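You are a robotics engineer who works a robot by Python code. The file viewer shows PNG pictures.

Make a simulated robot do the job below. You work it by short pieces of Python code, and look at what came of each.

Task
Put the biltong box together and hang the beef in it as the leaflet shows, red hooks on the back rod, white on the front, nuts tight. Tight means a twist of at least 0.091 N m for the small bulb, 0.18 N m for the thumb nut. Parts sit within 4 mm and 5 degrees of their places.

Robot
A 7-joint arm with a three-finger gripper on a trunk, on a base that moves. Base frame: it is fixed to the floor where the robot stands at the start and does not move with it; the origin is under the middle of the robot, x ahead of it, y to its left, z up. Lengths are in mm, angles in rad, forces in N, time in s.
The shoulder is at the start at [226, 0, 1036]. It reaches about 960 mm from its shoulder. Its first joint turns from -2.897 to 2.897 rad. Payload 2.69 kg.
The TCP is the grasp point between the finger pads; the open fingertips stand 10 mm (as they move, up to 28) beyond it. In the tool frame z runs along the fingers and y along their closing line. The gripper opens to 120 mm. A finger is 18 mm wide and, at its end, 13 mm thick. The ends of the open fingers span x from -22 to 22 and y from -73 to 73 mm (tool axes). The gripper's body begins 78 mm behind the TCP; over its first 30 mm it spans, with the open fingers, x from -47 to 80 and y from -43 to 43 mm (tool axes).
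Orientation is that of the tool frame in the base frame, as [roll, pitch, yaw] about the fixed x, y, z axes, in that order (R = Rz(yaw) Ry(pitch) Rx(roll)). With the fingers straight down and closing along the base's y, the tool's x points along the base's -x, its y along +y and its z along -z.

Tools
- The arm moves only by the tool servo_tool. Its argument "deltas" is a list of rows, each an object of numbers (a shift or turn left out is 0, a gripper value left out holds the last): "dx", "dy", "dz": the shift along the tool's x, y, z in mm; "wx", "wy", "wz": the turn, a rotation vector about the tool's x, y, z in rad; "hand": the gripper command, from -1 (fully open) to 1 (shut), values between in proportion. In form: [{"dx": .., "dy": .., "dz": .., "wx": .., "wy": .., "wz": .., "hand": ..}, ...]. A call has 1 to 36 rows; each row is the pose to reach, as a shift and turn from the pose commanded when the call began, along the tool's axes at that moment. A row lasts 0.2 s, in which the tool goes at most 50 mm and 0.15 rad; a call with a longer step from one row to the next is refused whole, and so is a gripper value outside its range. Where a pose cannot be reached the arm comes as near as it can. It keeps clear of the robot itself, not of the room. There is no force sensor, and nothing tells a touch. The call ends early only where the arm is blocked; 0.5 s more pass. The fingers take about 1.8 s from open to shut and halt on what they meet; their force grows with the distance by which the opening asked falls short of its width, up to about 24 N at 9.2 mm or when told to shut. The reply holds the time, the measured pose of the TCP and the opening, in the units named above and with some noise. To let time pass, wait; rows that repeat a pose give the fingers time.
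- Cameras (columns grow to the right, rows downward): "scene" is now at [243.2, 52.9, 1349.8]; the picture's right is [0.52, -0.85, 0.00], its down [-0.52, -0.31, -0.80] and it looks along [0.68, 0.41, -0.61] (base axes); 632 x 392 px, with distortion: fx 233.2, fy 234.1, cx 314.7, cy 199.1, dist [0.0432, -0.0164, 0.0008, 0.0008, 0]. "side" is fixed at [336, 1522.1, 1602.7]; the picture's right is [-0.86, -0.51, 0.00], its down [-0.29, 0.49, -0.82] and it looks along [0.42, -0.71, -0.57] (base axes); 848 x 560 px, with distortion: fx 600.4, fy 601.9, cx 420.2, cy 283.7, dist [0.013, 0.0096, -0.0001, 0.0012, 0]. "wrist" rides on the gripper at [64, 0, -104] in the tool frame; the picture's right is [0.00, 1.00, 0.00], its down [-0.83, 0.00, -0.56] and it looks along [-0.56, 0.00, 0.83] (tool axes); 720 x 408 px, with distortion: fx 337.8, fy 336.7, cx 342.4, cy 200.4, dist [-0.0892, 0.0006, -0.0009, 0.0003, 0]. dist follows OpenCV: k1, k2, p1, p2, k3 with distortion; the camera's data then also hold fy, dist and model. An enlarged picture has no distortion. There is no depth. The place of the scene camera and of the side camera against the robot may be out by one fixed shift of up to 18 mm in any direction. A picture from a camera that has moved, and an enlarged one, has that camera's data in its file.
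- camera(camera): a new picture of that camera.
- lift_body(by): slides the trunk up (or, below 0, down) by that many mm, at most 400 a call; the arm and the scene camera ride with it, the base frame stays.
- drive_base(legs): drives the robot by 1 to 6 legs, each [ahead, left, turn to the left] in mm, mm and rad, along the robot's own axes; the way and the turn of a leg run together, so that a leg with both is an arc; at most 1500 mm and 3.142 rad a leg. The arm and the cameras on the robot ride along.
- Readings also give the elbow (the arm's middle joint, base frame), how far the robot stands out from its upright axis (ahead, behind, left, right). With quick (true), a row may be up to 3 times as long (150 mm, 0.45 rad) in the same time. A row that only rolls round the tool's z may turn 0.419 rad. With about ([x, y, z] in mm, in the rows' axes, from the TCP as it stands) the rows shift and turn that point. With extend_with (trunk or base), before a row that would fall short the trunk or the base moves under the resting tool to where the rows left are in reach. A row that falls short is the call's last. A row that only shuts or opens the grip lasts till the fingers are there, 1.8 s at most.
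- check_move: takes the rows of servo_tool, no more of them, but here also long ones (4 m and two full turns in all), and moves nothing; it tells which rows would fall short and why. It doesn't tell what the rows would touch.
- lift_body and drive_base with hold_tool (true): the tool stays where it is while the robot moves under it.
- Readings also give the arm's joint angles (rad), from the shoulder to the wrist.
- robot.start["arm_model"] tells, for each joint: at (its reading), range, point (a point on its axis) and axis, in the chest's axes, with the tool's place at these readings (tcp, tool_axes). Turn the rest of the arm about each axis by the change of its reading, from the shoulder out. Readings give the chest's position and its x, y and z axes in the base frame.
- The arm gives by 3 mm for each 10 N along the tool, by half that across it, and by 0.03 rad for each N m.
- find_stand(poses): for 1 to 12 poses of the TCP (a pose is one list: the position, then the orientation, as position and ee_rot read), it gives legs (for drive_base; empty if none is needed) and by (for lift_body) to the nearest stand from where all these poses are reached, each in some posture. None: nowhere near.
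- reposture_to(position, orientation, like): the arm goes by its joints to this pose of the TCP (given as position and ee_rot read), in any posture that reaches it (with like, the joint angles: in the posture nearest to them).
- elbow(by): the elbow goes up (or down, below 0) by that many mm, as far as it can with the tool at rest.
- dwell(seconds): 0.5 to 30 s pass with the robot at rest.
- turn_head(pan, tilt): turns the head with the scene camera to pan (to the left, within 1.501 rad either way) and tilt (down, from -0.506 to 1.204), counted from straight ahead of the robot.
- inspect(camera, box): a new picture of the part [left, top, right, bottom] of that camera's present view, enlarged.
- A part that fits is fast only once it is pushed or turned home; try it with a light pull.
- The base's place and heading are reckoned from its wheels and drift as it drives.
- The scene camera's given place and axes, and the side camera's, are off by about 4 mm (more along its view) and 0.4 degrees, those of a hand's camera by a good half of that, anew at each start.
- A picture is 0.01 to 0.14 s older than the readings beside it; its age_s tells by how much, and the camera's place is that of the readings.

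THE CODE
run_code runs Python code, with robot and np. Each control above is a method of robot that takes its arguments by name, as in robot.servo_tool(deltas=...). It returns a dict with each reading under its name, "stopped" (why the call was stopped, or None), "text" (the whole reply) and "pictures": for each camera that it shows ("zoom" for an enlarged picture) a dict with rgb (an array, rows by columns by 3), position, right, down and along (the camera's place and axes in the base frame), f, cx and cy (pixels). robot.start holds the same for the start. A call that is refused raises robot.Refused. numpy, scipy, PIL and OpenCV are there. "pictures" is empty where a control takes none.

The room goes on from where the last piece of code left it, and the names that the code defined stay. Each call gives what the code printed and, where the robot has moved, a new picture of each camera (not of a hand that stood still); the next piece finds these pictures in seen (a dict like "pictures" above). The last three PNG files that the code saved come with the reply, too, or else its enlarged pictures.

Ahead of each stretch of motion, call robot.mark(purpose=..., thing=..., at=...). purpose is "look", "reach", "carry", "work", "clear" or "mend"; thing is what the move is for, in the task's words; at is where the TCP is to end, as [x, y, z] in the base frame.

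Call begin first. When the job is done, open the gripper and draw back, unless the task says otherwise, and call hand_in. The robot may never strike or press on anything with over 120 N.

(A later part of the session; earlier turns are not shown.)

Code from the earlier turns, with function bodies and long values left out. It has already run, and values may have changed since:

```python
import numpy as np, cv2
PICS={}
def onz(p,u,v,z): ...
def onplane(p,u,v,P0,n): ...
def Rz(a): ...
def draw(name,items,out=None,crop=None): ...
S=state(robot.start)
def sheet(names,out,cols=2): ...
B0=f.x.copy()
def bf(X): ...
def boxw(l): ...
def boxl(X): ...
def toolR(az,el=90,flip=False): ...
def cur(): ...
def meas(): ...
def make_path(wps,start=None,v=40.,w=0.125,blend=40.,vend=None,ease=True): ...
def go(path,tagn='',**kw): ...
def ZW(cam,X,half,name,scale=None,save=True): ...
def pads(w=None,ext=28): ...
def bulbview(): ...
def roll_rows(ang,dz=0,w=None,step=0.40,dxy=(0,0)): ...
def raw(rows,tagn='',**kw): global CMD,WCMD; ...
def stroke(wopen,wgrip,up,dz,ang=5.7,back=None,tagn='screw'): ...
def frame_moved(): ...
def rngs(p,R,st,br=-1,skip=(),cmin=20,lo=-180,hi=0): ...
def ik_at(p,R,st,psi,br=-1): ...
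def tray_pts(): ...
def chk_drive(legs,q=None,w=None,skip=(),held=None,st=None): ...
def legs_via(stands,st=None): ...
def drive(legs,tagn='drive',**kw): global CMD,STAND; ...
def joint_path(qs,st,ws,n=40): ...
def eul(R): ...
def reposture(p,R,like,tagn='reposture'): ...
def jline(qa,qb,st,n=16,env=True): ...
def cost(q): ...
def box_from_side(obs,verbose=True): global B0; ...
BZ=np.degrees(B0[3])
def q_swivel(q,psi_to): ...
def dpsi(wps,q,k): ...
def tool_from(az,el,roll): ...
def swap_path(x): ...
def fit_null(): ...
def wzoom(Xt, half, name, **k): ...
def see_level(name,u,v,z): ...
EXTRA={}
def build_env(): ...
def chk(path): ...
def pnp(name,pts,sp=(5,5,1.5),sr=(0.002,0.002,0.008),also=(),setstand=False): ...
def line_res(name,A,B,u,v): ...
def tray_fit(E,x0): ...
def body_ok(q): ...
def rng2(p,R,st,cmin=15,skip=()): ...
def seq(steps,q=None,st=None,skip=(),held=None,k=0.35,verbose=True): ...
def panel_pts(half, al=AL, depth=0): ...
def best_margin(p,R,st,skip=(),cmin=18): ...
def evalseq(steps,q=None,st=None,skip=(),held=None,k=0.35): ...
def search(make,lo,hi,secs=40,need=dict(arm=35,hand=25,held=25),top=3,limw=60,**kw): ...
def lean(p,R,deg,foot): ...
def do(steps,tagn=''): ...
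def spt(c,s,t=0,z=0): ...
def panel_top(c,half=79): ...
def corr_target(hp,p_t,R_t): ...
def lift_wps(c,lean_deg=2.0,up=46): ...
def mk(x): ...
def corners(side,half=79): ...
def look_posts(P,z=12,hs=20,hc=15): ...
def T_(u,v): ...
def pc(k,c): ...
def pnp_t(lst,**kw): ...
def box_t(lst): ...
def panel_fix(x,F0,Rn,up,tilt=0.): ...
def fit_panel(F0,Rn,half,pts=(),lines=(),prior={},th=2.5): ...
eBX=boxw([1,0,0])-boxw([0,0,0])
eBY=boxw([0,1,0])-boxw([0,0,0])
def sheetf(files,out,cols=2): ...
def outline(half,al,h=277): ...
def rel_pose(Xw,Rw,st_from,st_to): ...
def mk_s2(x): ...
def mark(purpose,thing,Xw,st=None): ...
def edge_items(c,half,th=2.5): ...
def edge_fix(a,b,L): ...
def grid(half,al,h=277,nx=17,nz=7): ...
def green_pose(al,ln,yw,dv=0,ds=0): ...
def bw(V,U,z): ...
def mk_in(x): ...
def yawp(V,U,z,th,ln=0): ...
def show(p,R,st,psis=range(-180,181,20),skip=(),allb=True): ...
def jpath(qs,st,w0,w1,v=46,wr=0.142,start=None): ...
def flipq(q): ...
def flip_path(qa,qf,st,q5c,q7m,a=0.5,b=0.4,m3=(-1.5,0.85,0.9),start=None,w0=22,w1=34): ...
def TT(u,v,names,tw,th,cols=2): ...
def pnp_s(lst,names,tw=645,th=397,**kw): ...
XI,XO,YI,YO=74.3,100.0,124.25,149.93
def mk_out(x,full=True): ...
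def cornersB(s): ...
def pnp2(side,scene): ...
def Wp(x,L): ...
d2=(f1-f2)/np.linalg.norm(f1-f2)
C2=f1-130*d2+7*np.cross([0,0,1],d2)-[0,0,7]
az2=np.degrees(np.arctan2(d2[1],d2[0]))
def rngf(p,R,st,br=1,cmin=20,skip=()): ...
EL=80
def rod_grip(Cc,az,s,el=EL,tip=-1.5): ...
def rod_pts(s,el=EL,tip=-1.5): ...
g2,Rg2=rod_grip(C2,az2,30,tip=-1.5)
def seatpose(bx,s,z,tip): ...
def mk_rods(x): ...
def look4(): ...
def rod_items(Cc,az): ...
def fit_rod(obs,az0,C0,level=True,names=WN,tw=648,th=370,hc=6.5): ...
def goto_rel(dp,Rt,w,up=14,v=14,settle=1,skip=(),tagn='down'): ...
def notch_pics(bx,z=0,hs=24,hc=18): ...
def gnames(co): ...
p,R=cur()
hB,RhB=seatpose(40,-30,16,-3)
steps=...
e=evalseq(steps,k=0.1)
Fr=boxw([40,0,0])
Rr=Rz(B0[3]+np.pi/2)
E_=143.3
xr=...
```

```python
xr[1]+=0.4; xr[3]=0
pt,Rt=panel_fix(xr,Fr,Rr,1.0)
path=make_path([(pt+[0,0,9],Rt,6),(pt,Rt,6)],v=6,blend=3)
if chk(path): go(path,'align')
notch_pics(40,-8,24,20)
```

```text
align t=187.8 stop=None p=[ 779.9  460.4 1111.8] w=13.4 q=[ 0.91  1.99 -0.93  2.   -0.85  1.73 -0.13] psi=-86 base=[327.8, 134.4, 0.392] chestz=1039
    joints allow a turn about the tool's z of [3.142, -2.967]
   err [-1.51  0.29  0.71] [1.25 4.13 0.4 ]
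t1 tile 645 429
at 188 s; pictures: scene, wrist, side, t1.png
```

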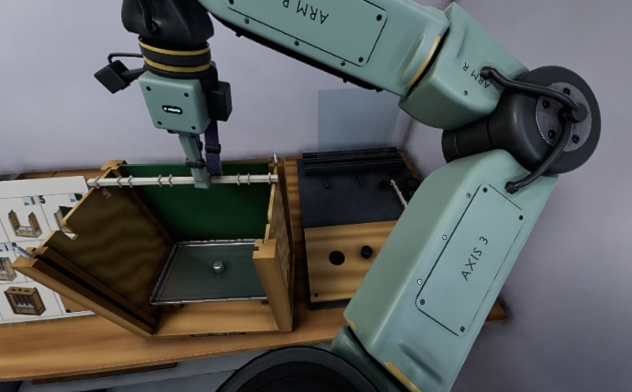

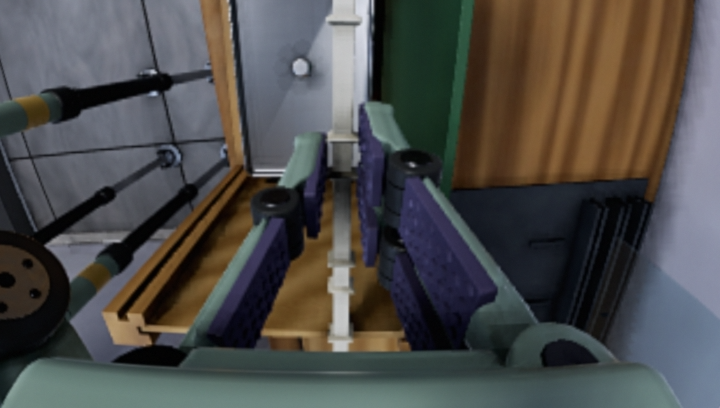

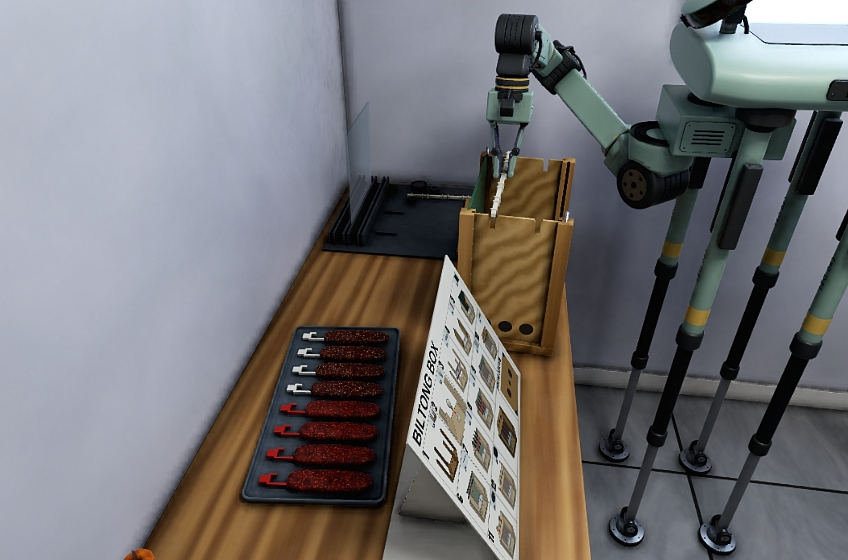

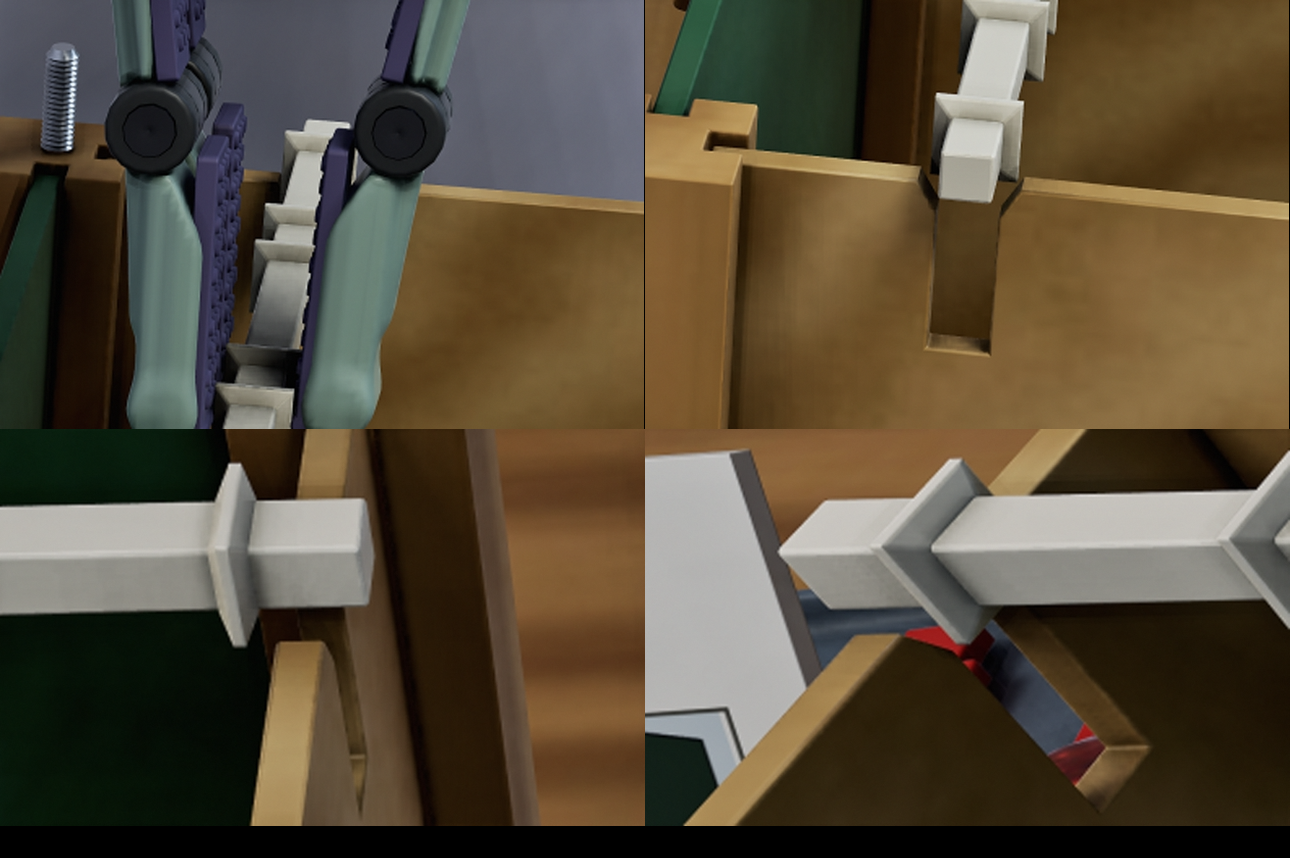

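```python
p,R=cur(); p2=p+[0,0,-26.2]
path=make_path([(p2,R,6)],v=7); path.append(path[-1]); go(path,'seat')
notch_pics(40,-20,24,20)
```

```text
seat t=189.3 stop=None p=[ 780.5  459.6 1086.2] w=13.4 q=[ 0.92  1.96 -0.96  2.06 -0.89  1.69 -0.12] psi=-86 base=[327.8, 134.4, 0.392] chestz=1039
    joints allow a turn about the tool's z of [3.142, -2.967]
   err [-0.91 -0.51  1.31] [1.56 3.2  0.23]
t1 tile 645 429
at 189 s; pictures: scene, wrist, side, t1.png
```

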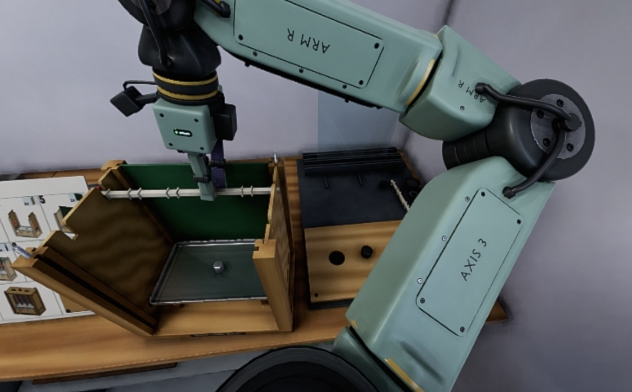

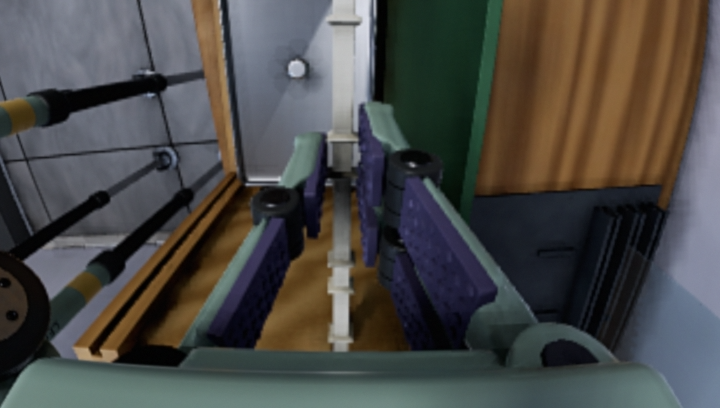

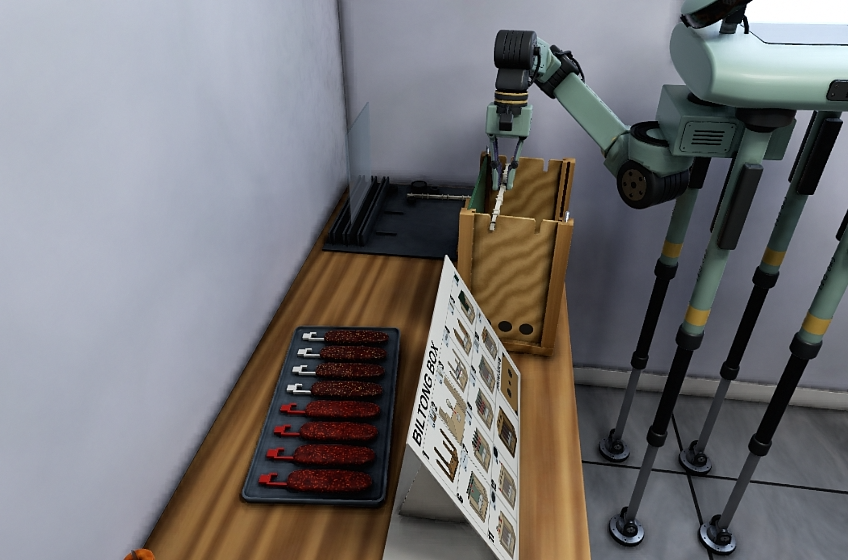

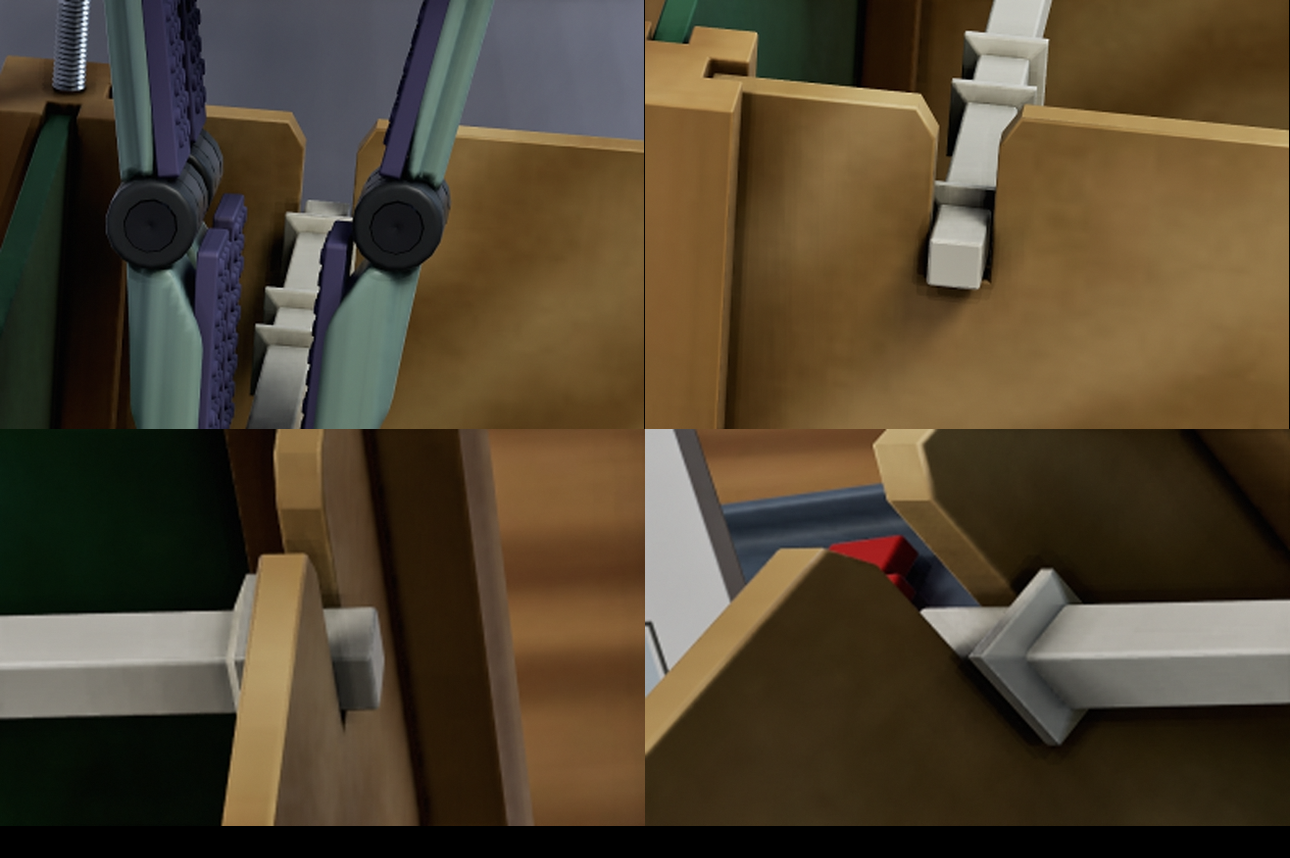

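```python
p,R=cur(); mark('clear','rod',p+[0,0,55]); go([(p,R,24)],'open')
EXTRA['rodB']=(33.5,47,-143,143,-32.5,-19.5); build_env()
mark('reach','rod',g2)
steps=[('h',None,('rodB',)),('m',[(p+[0,0,58],R,24),(bw(935,-45,1165),toolR(BZ+60,EL),24),(bw(1030,-290,980),Rg2,24),(g2+[0,0,45],Rg2,24)],dict(blend=25))]
e=evalseq(steps,k=0.1); print(e); seq(steps)
if e['short']<0.5 and e['rows']<28 and e['arm']>20 and e['hand']>15: do(steps,'pre')
for i,s in enumerate((90,30,-30,-90)): ZW('wrist',C2+s*d2+[0,0,7],50,'W%d'%i,scale=0.9,save=False)
sheet(['W0','W1','W2','W3'],'t1')
```

```text
open t=189.9 stop=None p=[ 780.5  459.6 1086.2] w=23.7 q=[ 0.92  1.96 -0.96  2.06 -0.89  1.69 -0.12] psi=-86 base=[327.8, 134.4, 0.392] chestz=1039
    joints allow a turn about the tool's z of [3.142, -2.967]
   err [-0.91 -0.51  1.31] [1.25 4.13 0.4 ]
{'rows': 19, 'arm': np.float64(38.95592064474138), 'hand': np.float64(15.415863161324658), 'held': 1000000000.0, 'short': np.float64(0.004172865765582327), 'body': 0, 'lim': np.float64(0.09488499923578275), 'q': array([ 1.45,  1.64, -1.49,  1.56, -1.52,  1.48,  0.07]), 'st': (array([ 531.14,  228.2 , 1038.7 ]), array([[ 0.93, -0.38,  0.  ],
       [ 0.38,  0.93,  0.  ],
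       [ 0.  ,  0.  ,  1.  ]]))}
  rows 19 arm 39 fore/wallR @18 | hand 15 finger/panelB @0  | lim 0.11 j6 @5  psi [-87, -93, -94, -91, -88, -88, -89] -89 q [ 1.45  1.66 -1.52  1.56 -1.49  1.45  0.06]
  rows 19 arm 39 fore/wallR @18 | hand 15 finger/panelB @0  | lim 0.11 j6 @5  psi [-87, -93, -94, -91, -88, -88, -89] -89 q [ 1.45  1.66 -1.52  1.56 -1.49  1.45  0.06]
pre t=194.2 stop=None p=[1108.2   89.6  868.8] w=23.7 q=[ 1.44  1.64 -1.49  1.55 -1.51  1.48  0.06] psi=-90 base=[327.8, 134.4, 0.392] chestz=1039
    joints allow a turn about the tool's z of [2.967, -2.967]
   err [-2.34  0.66  4.23] [-2.28  6.15  6.46]
t1 tile 648 370
at 194 s; pictures: scene, wrist, side, t1.png
```

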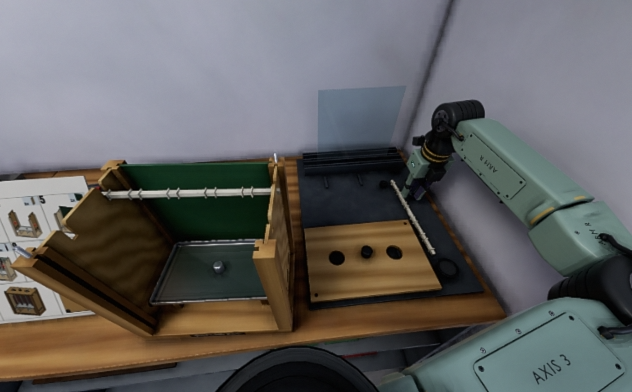

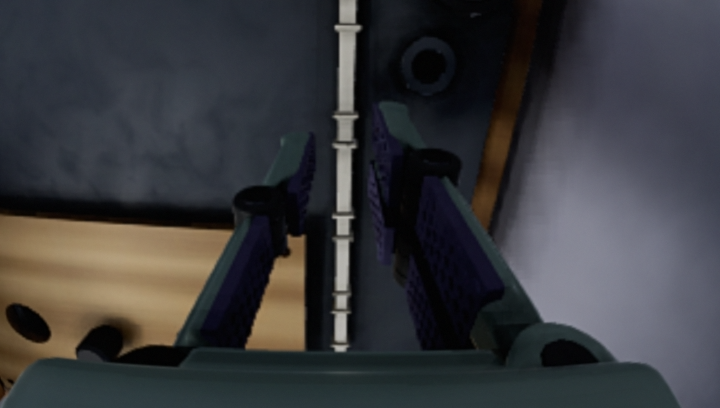

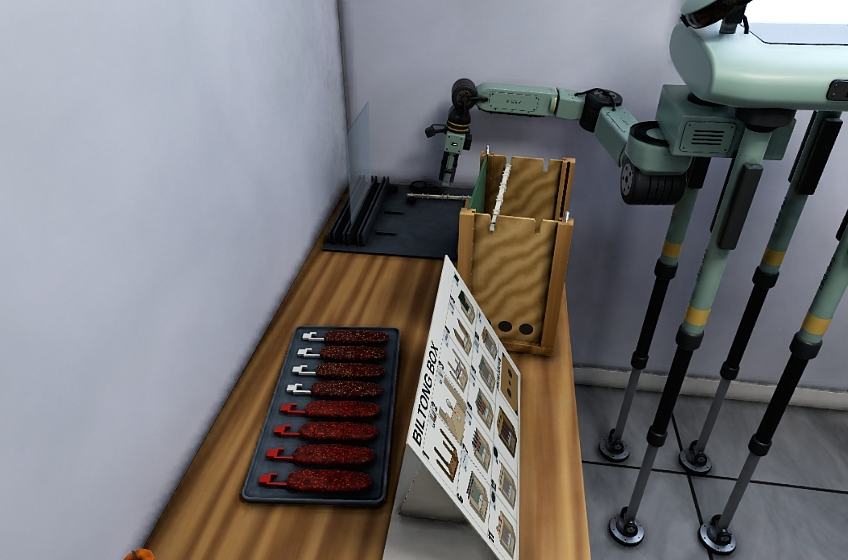

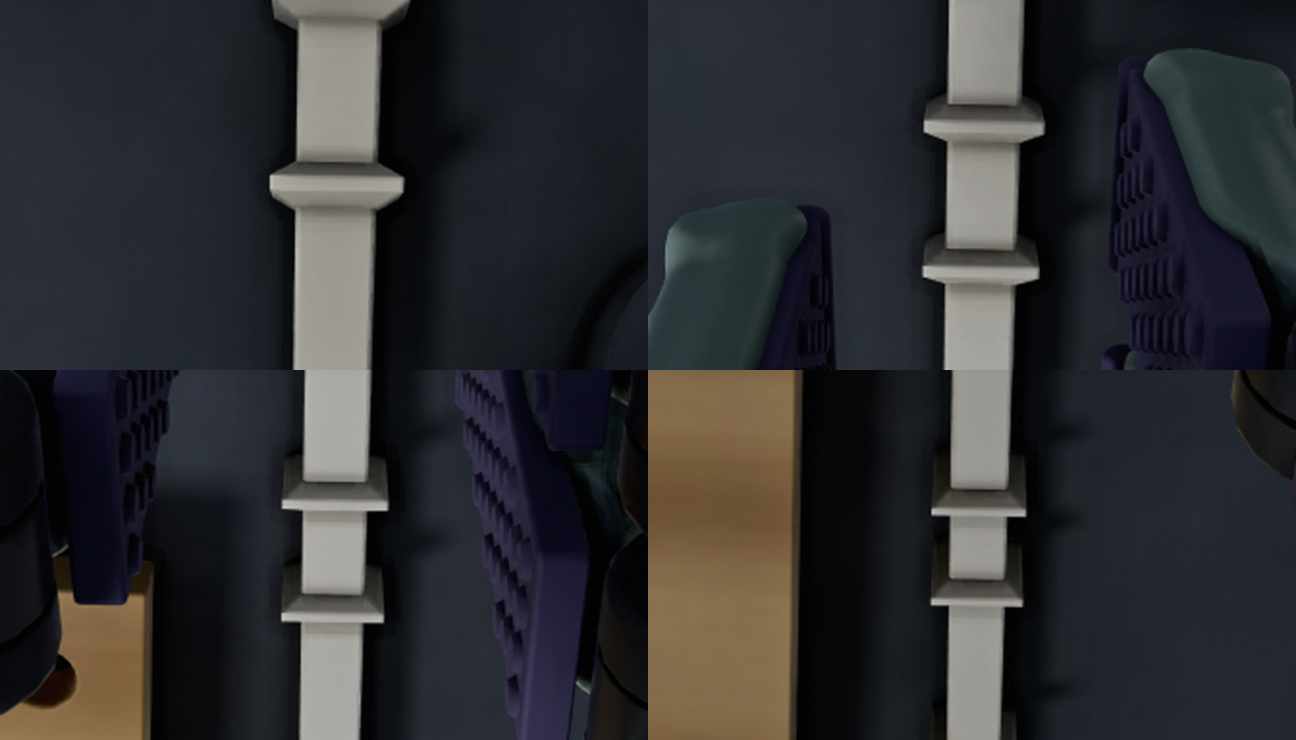

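```python
cr,azr,_=fit_rod([(82,337,183),(38,984,126),(22,981,273),(-22,335,506),(-38,332,618),(-82,979,512),(-98,977,602)],az2,C2-meas()[0])
print('model',bf(C2-meas()[0]),az2,'cmd-meas',bf(cur()[0]-meas()[0]))
dp,Rt=rod_grip(cr,azr,30,tip=-1.0); print(bf(dp))
ZW('side',cur()[0]+[0,0,-45],24,'A0',scale=1.2,save=False); draw('A0',pads()+rod_items(C2,az2),out='t2')
```

```text
rod rel [-25.37  -2.33 -74.17] az 24.62 pitch -0.05 res [-0.1 -0.6  0.1  1.5 -0.2 -0.3  0.1 -0.5  0.6  0.1 -0.2 -0.  -0.3 -0.1 -0.4]
model [-23.82  -2.74 -75.8 ] 25.030718876662096 cmd-meas [ 1.91 -1.51 -4.23]
[  0.27  -1.3  -47.11]
at 194 s; pictures: t2.png
```

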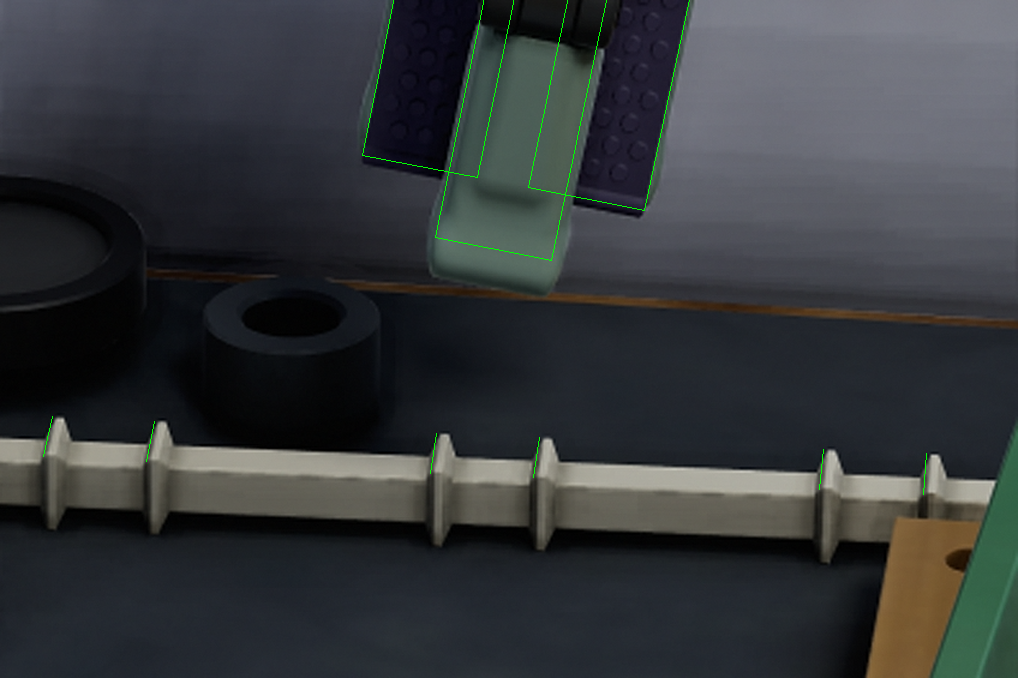

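```python
goto_rel(dp+[0,0,1.2]+bw(-0.5,0,0),Rt,24,up=20,skip=('bench',))
for i,s in enumerate((90,30,-30,-90)): ZW('wrist',C2+s*d2+[0,0,7],50,'W%d'%i,scale=0.9,save=False)
ZW('side',cur()[0]+[0,0,-20],20,'W3',scale=0.76,save=False)
sheet(['W0','W1','W2','W3'],'t1')
```

```text
rows 6 arm 38 fore/wallR @4 | hand 69 hand/wallR @3  | lim 0.53 j2 @0  psi [-90, -90, -90, -90, -90, -90] -90 q [ 1.45  1.59 -1.56  1.57 -1.56  1.4   0.08]
down t=195.7 stop=None p=[1110.    87.3  819.4] w=23.7 q=[ 1.45  1.58 -1.55  1.57 -1.57  1.41  0.08] psi=-90 base=[327.8, 134.4, 0.392] chestz=1039
    joints allow a turn about the tool's z of [2.793, -2.967]
   err [-0.83 -0.35  0.74] [ 0.84  0.5  -1.95]
t1 tile 648 429
at 196 s; pictures: scene, wrist, side, t1.png
```

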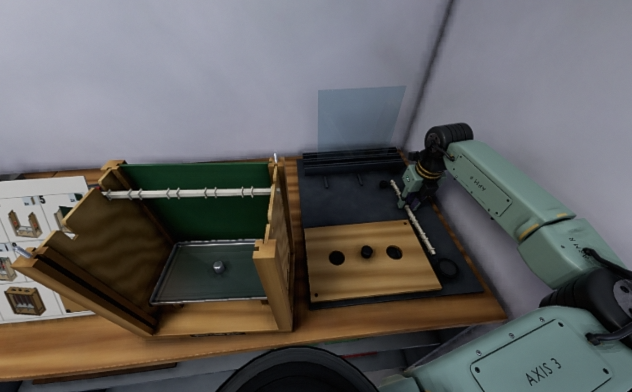

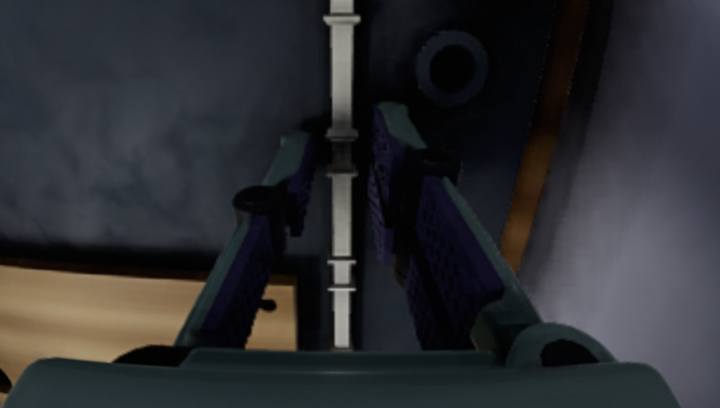

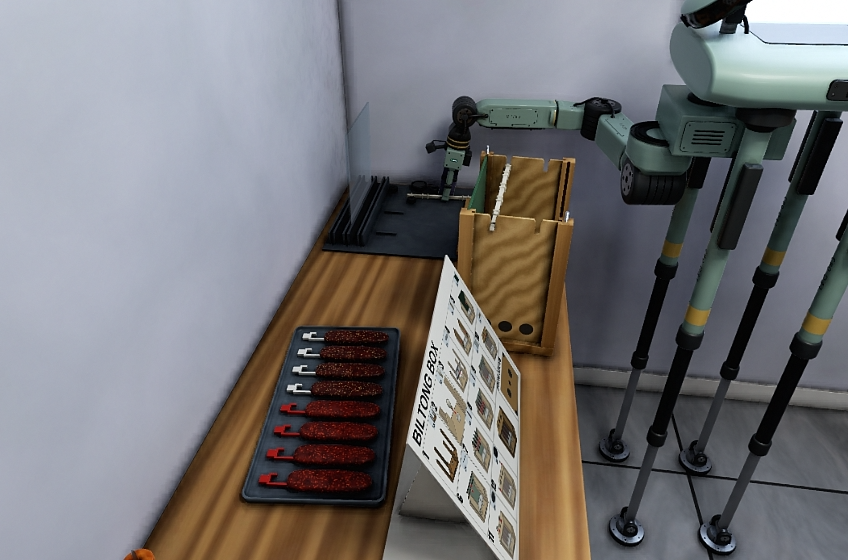

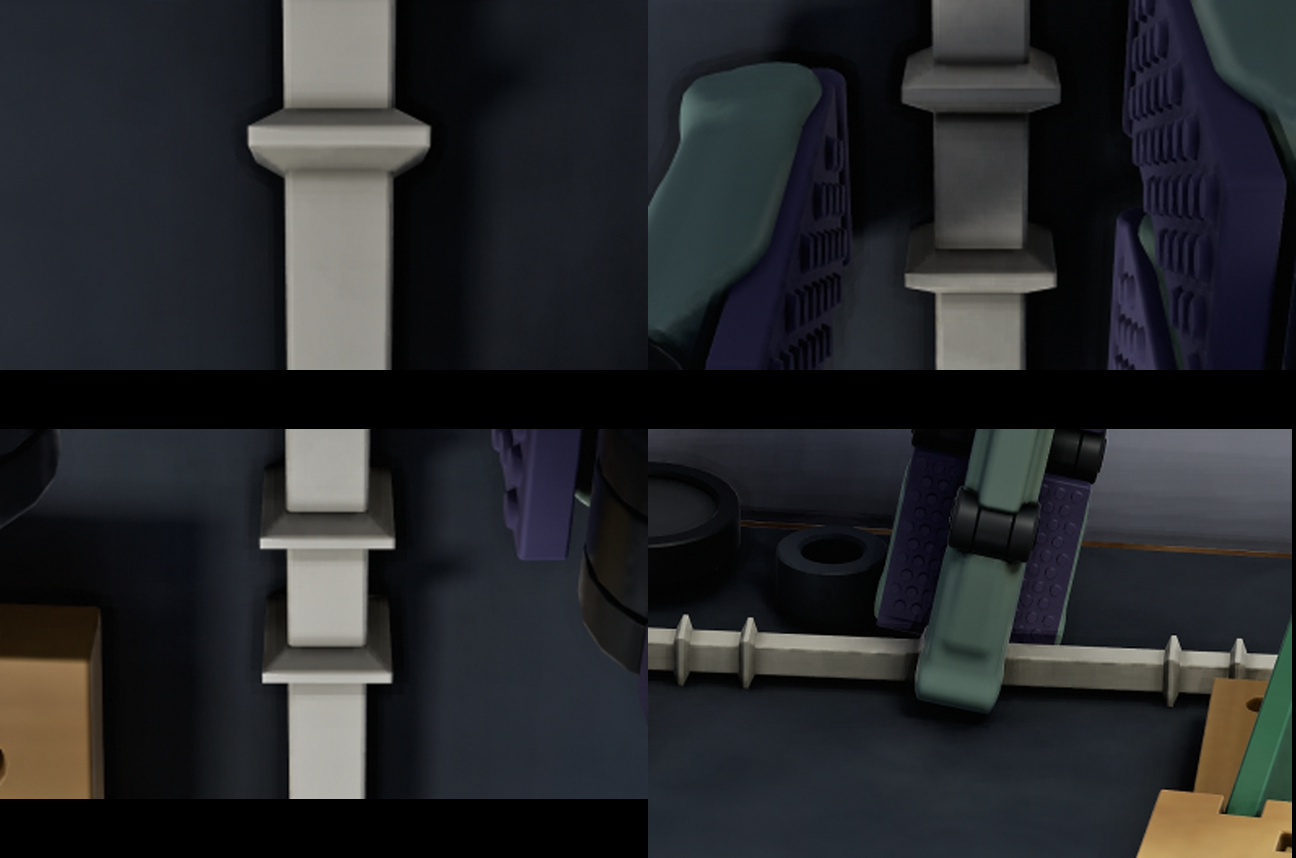

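```python
cr,azr,_=fit_rod([(82,339,132),(38,981,97),(22,980,281),(-22,327,543),(-38,326,677)],az2,C2-meas()[0],th=429)
hp=meas(); dd=np.array([np.cos(np.radians(azr)),np.sin(np.radians(azr)),0])
for s in (38,22): print([ (hp[1].T@(cr+s*dd+[0,0,z])).round(1) for z in (6.5,0,-3)])
p,R=cur(); p=p+dd*0.6; go([(p,R,24),(p,R,6),(p,R,6)],'grip')
mark('carry','rod',boxw([-40,30,-2]))
hF,RhF=seatpose(-40,30,15,-2.5); hF=hF+1.4*eBY+3.0*eBX
steps=[('h',rod_pts(30,tip=-2.5),('bench',)),('m',[(p+[0,0,45],R,6),(bw(1010,-200,1130),toolR(BZ+15,EL),6),(bw(960,-40,1172),toolR(BZ+50,EL),6),(hF+bw(10,-25,24),RhF,6),(hF,RhF,6)],dict(blend=20))]
e=evalseq(steps,k=0.1); print(e); seq(steps)
if 12<S['w']<14.5 and e['short']<0.5 and e['rows']<30 and e['held']>9.5: do(steps,'carry')
notch_pics(-40,4,28,28)
```

```text
rod rel [-25.    -0.7  -26.74] az 24.58 pitch 0.14 res [ 0.1  0.9 -0.4 -1.7  0.3 -0.5 -0.4  0.5  0.4  0.8  1.2]
[array([ 9.2, -0.3, 22.2]), array([ 8. , -0.3, 28.6]), array([ 7.5, -0.3, 31.6])]
[array([-6.6, -0.3, 19.4]), array([-7.7, -0.3, 25.8]), array([-8.3, -0.3, 28.7])]
grip t=197.2 stop=None p=[1111.1   87.7  820.7] w=13.3 q=[ 1.45  1.58 -1.55  1.57 -1.57  1.41  0.08] psi=-90 base=[327.8, 134.4, 0.392] chestz=1039
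    joints allow a turn about the tool's z of [3.142, -2.967]
   err [-0.28 -0.2   2.04] [ 0.84  0.5  -1.95]
{'rows': 23, 'arm': np.float64(38.19497377039528), 'hand': np.float64(31.965713842964924), 'held': np.float64(10.218074908894213), 'short': np.float64(0.005058765778778587), 'body': 4, 'lim': np.float64(0.04859739319867584), 'q': array([ 0.8 ,  2.12, -0.85,  2.08, -0.74,  1.64,  0.09]), 'st': (array([ 531.14,  228.2 , 1038.8 ]), array([[ 0.93, -0.38,  0.  ],
       [ 0.38,  0.93,  0.  ],
       [ 0.  ,  0.  ,  1.  ]]))}
  rows 23 arm 38 fore/wallR @0 | hand 32 finger/studBR @16 | held 10 panelR @22 | lim 0.09 j2 @20  psi [-90, -89, -89, -89, -90, -89, -85, -82] -82 q [ 0.74  2.05 -0.83  2.08 -0.78  1.7   0.15]
   body keep-out on 4 rows
  rows 23 arm 38 fore/wallR @0 | hand 32 finger/studBR @16 | held 10 panelR @22 | lim 0.09 j2 @20  psi [-90, -89, -89, -89, -90, -89, -85, -82] -82 q [ 0.74  2.05 -0.83  2.08 -0.78  1.7   0.15]
carry t=202.3 stop=None p=[ 684.3  490.8 1127. ] w=13.3 q=[ 0.69  2.02 -0.82  2.08 -0.81  1.74  0.19] psi=-85 base=[327.9, 134.4, 0.392] chestz=1039
    joints allow a turn about the tool's z of [2.967, -3.316]
   err [-1.42 -0.47  1.81] [-2.85 -2.62 -0.65]
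t1 tile 645 429
at 202 s; pictures: scene, wrist, side, t1.png
```

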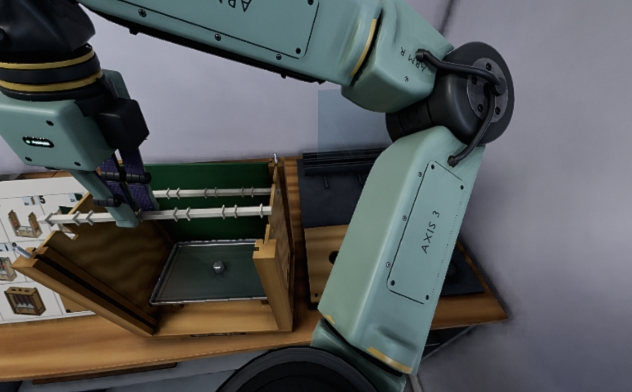

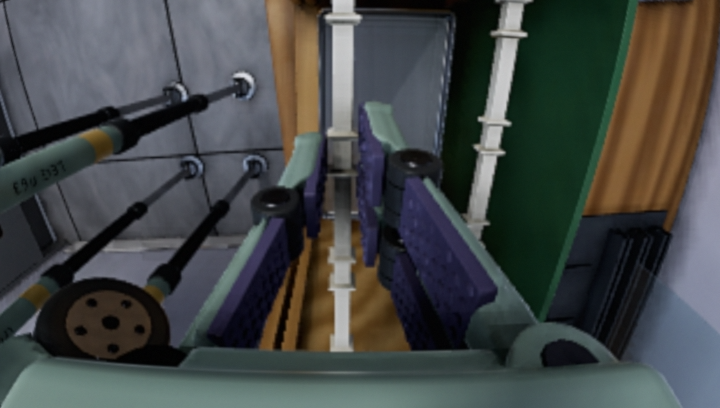

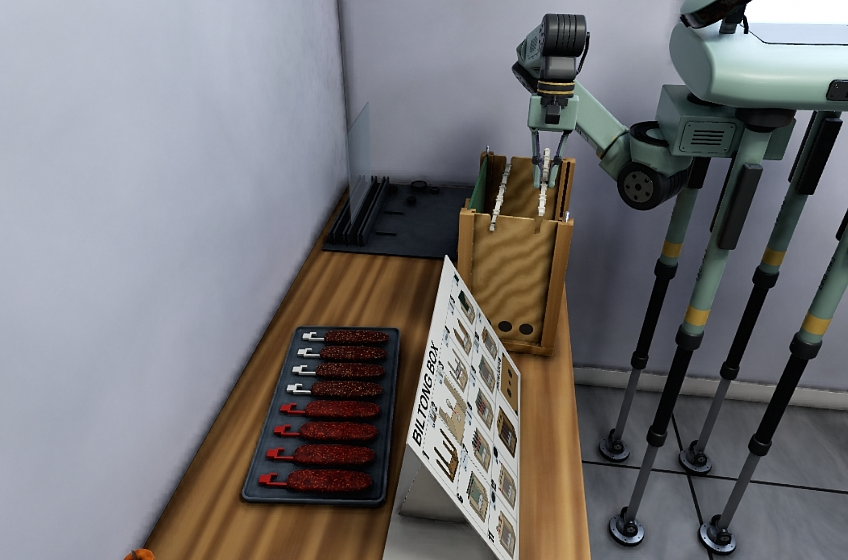

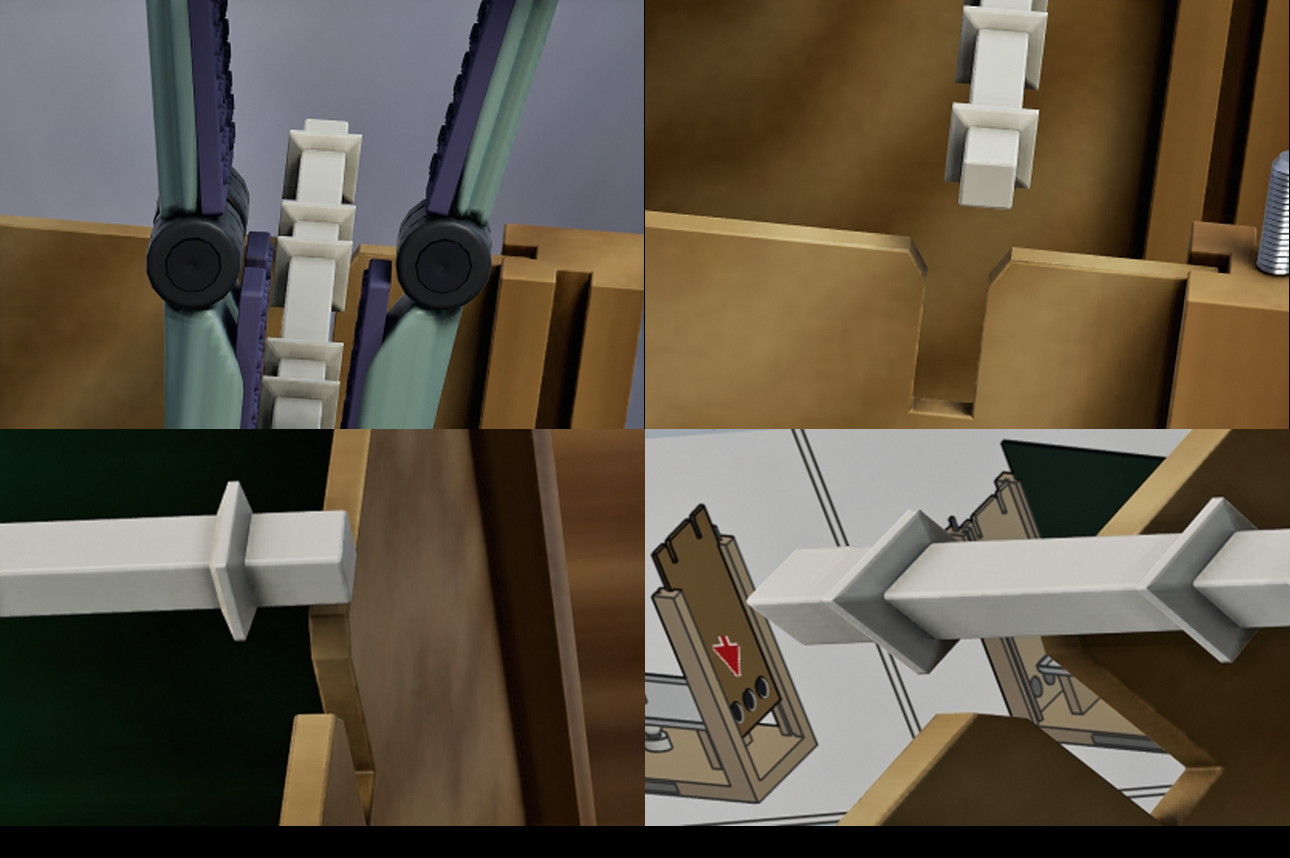

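```python
pnp2([((-XI,-YO),505,224),((-XI,YI),1194,222),((-XI,YO),1187,303),((-83.9,-YI),557,270),((-90.2,-YI),592,273)],[])
for u,v in ((910,412),(972,418),(908,249),(1010,260)):
    n,uu,vv=T_(u,v); print(boxl(onplane(PICS[n],uu,vv,boxw([0,139.6,0]),eBY)).round(1))
for n,u,v in (('B0',294,715),('B0',334,714),('B1',937-645,715),('B1',975-645,713)): print(boxl(onz(PICS[n],u,v-429,B0[2]-2)).round(1))
Fr=boxw([-40,0,0])
xr=fit_panel(Fr,Rr,137,pts=[((E_,-4,4),962,163),((E_,4,4),1014,167),((E_,-4,-4),959,204),((E_,4,-4),1011,208),((130,-6.6,6.6),953,103),((130,6.6,6.6),1039,111),((-E_,-4,4),305,120),((-E_,4,4),349,123),((-130,-6.6,6.6),289,130),((-130,6.6,6.6),362,136),
  ((-E_,-4,4),346,511),((-E_,4,4),341,559),((-E_,4,-4),349,602),((-130,-6.6,6.6),234,482),((-130,6.6,-6.6),239,639),((E_,-4,4),793,549),((E_,4,4),749,602),((E_,4,-4),801,645),((130,-6.6,6.6),918,511),((130,6.6,6.6),833,598),((130,6.6,-6.6),922,673)])
```

```text
pnp [ 1.33 -2.19  0.95] [ 2.31  0.06 -0.66] res px 7.0
[-35.2 139.6 -30.3]
[-44.7 139.6 -30.2]
[-32.  139.6  -1.9]
[-47.5 139.6  -2. ]
[ -48.8 -134.4   -2. ]
[ -48.8 -139.1   -2. ]
[-47.6 139.7  -2. ]
[-47.5 135.5  -2. ]
panel: off (along,normal,up) [ 1.7   1.2  14.62] rot mrad [15.2   4.64 13.58] sd [0.06 0.06 0.06] [6.69 0.46 0.41] res 9.7
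  corners [array([ 1.72, -0.67, 15.24]), array([ 1.69,  3.06, 13.99])]
at 202 s; pictures: none, as the robot has not moved
```

```python
xr[1]-=0.45; xr[5]+=0.004; xr[3]=0.005
pt,Rt=panel_fix(xr,Fr,Rr,1.5)
path=make_path([(pt+[0,0,8],Rt,6),(pt,Rt,6)],v=5,blend=3)
if chk(path): go(path,'align')
notch_pics(-40,-8,24,24)
```

```text
align t=203.6 stop=None p=[ 687.6  489.8 1111.7] w=13.3 q=[ 0.71  1.99 -0.83  2.12 -0.83  1.71  0.2 ] psi=-85 base=[327.8, 134.4, 0.392] chestz=1039
    joints allow a turn about the tool's z of [2.967, -3.316]
   err [ 0.27 -0.01 -0.51] [-1.23  3.17  4.93]
t1 tile 645 429
at 204 s; pictures: scene, wrist, side, t1.png
```

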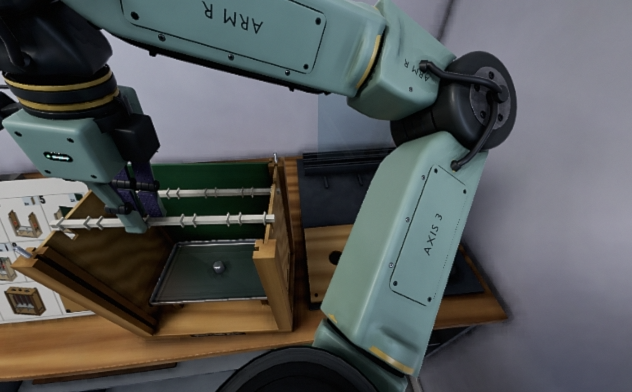

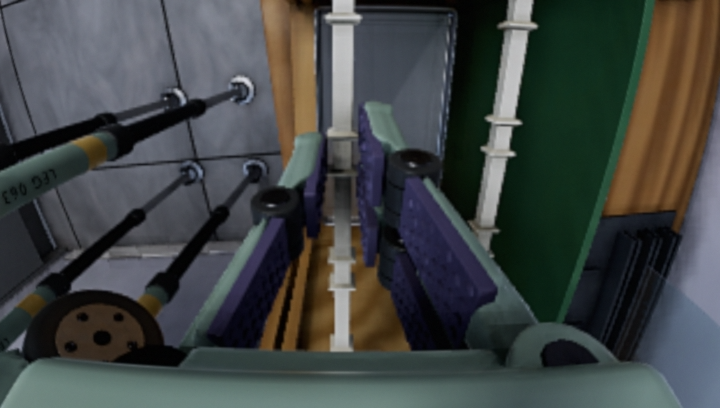

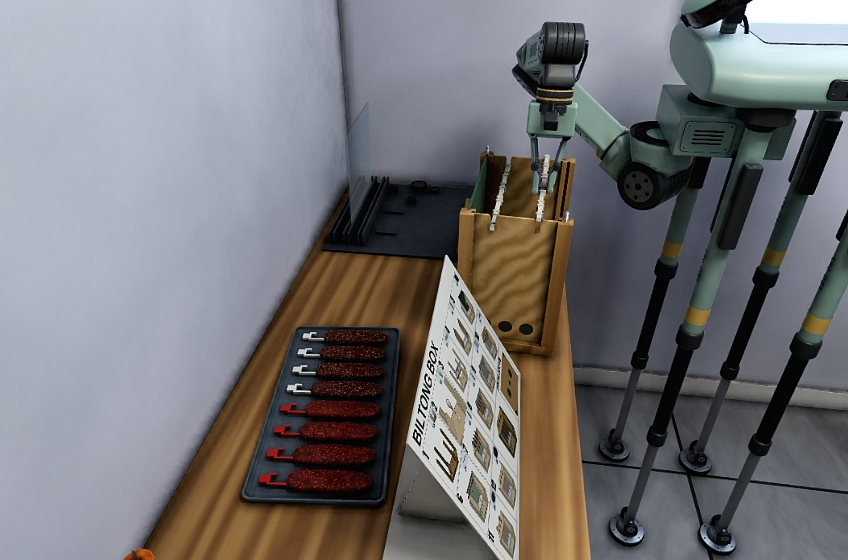

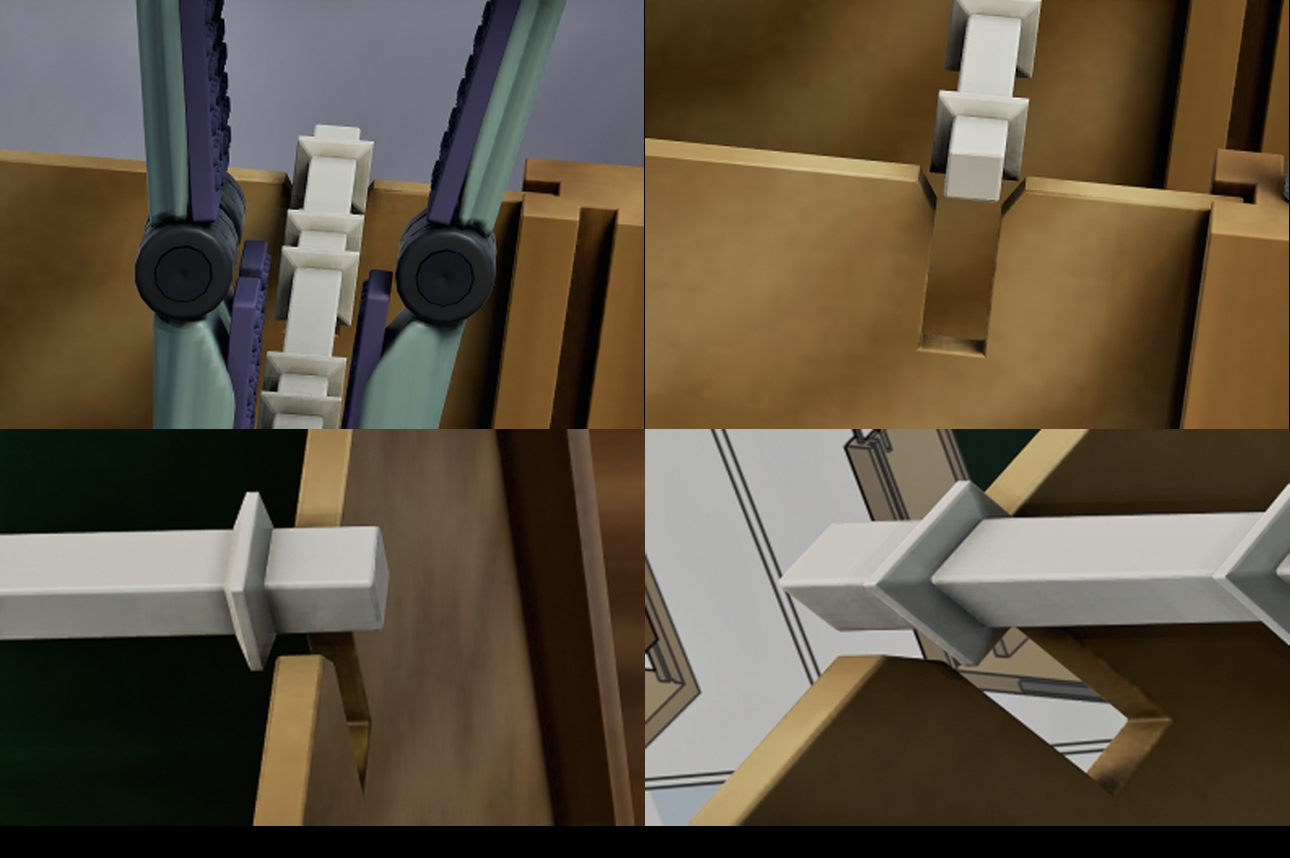

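```python
p,R=cur(); p1=p+0.4*eBX+0.7*eBY; p2=p1+[0,0,-26.3]
path=make_path([(p1+[0,0,-2],R,6),(p2,R,6)],v=7,blend=1); path.append(path[-1]); go(path,'seat')
notch_pics(-40,-20,24,24)
```

```text
seat t=205.2 stop=None p=[ 686.9  489.3 1086.8] w=13.3 q=[ 0.72  1.96 -0.87  2.18 -0.87  1.67  0.22] psi=-85 base=[327.8, 134.4, 0.392] chestz=1039
    joints allow a turn about the tool's z of [2.967, -3.491]
   err [-0.59 -1.3   0.89] [-1.23  3.17  4.93]
t1 tile 645 429
at 205 s; pictures: scene, wrist, side, t1.png
```

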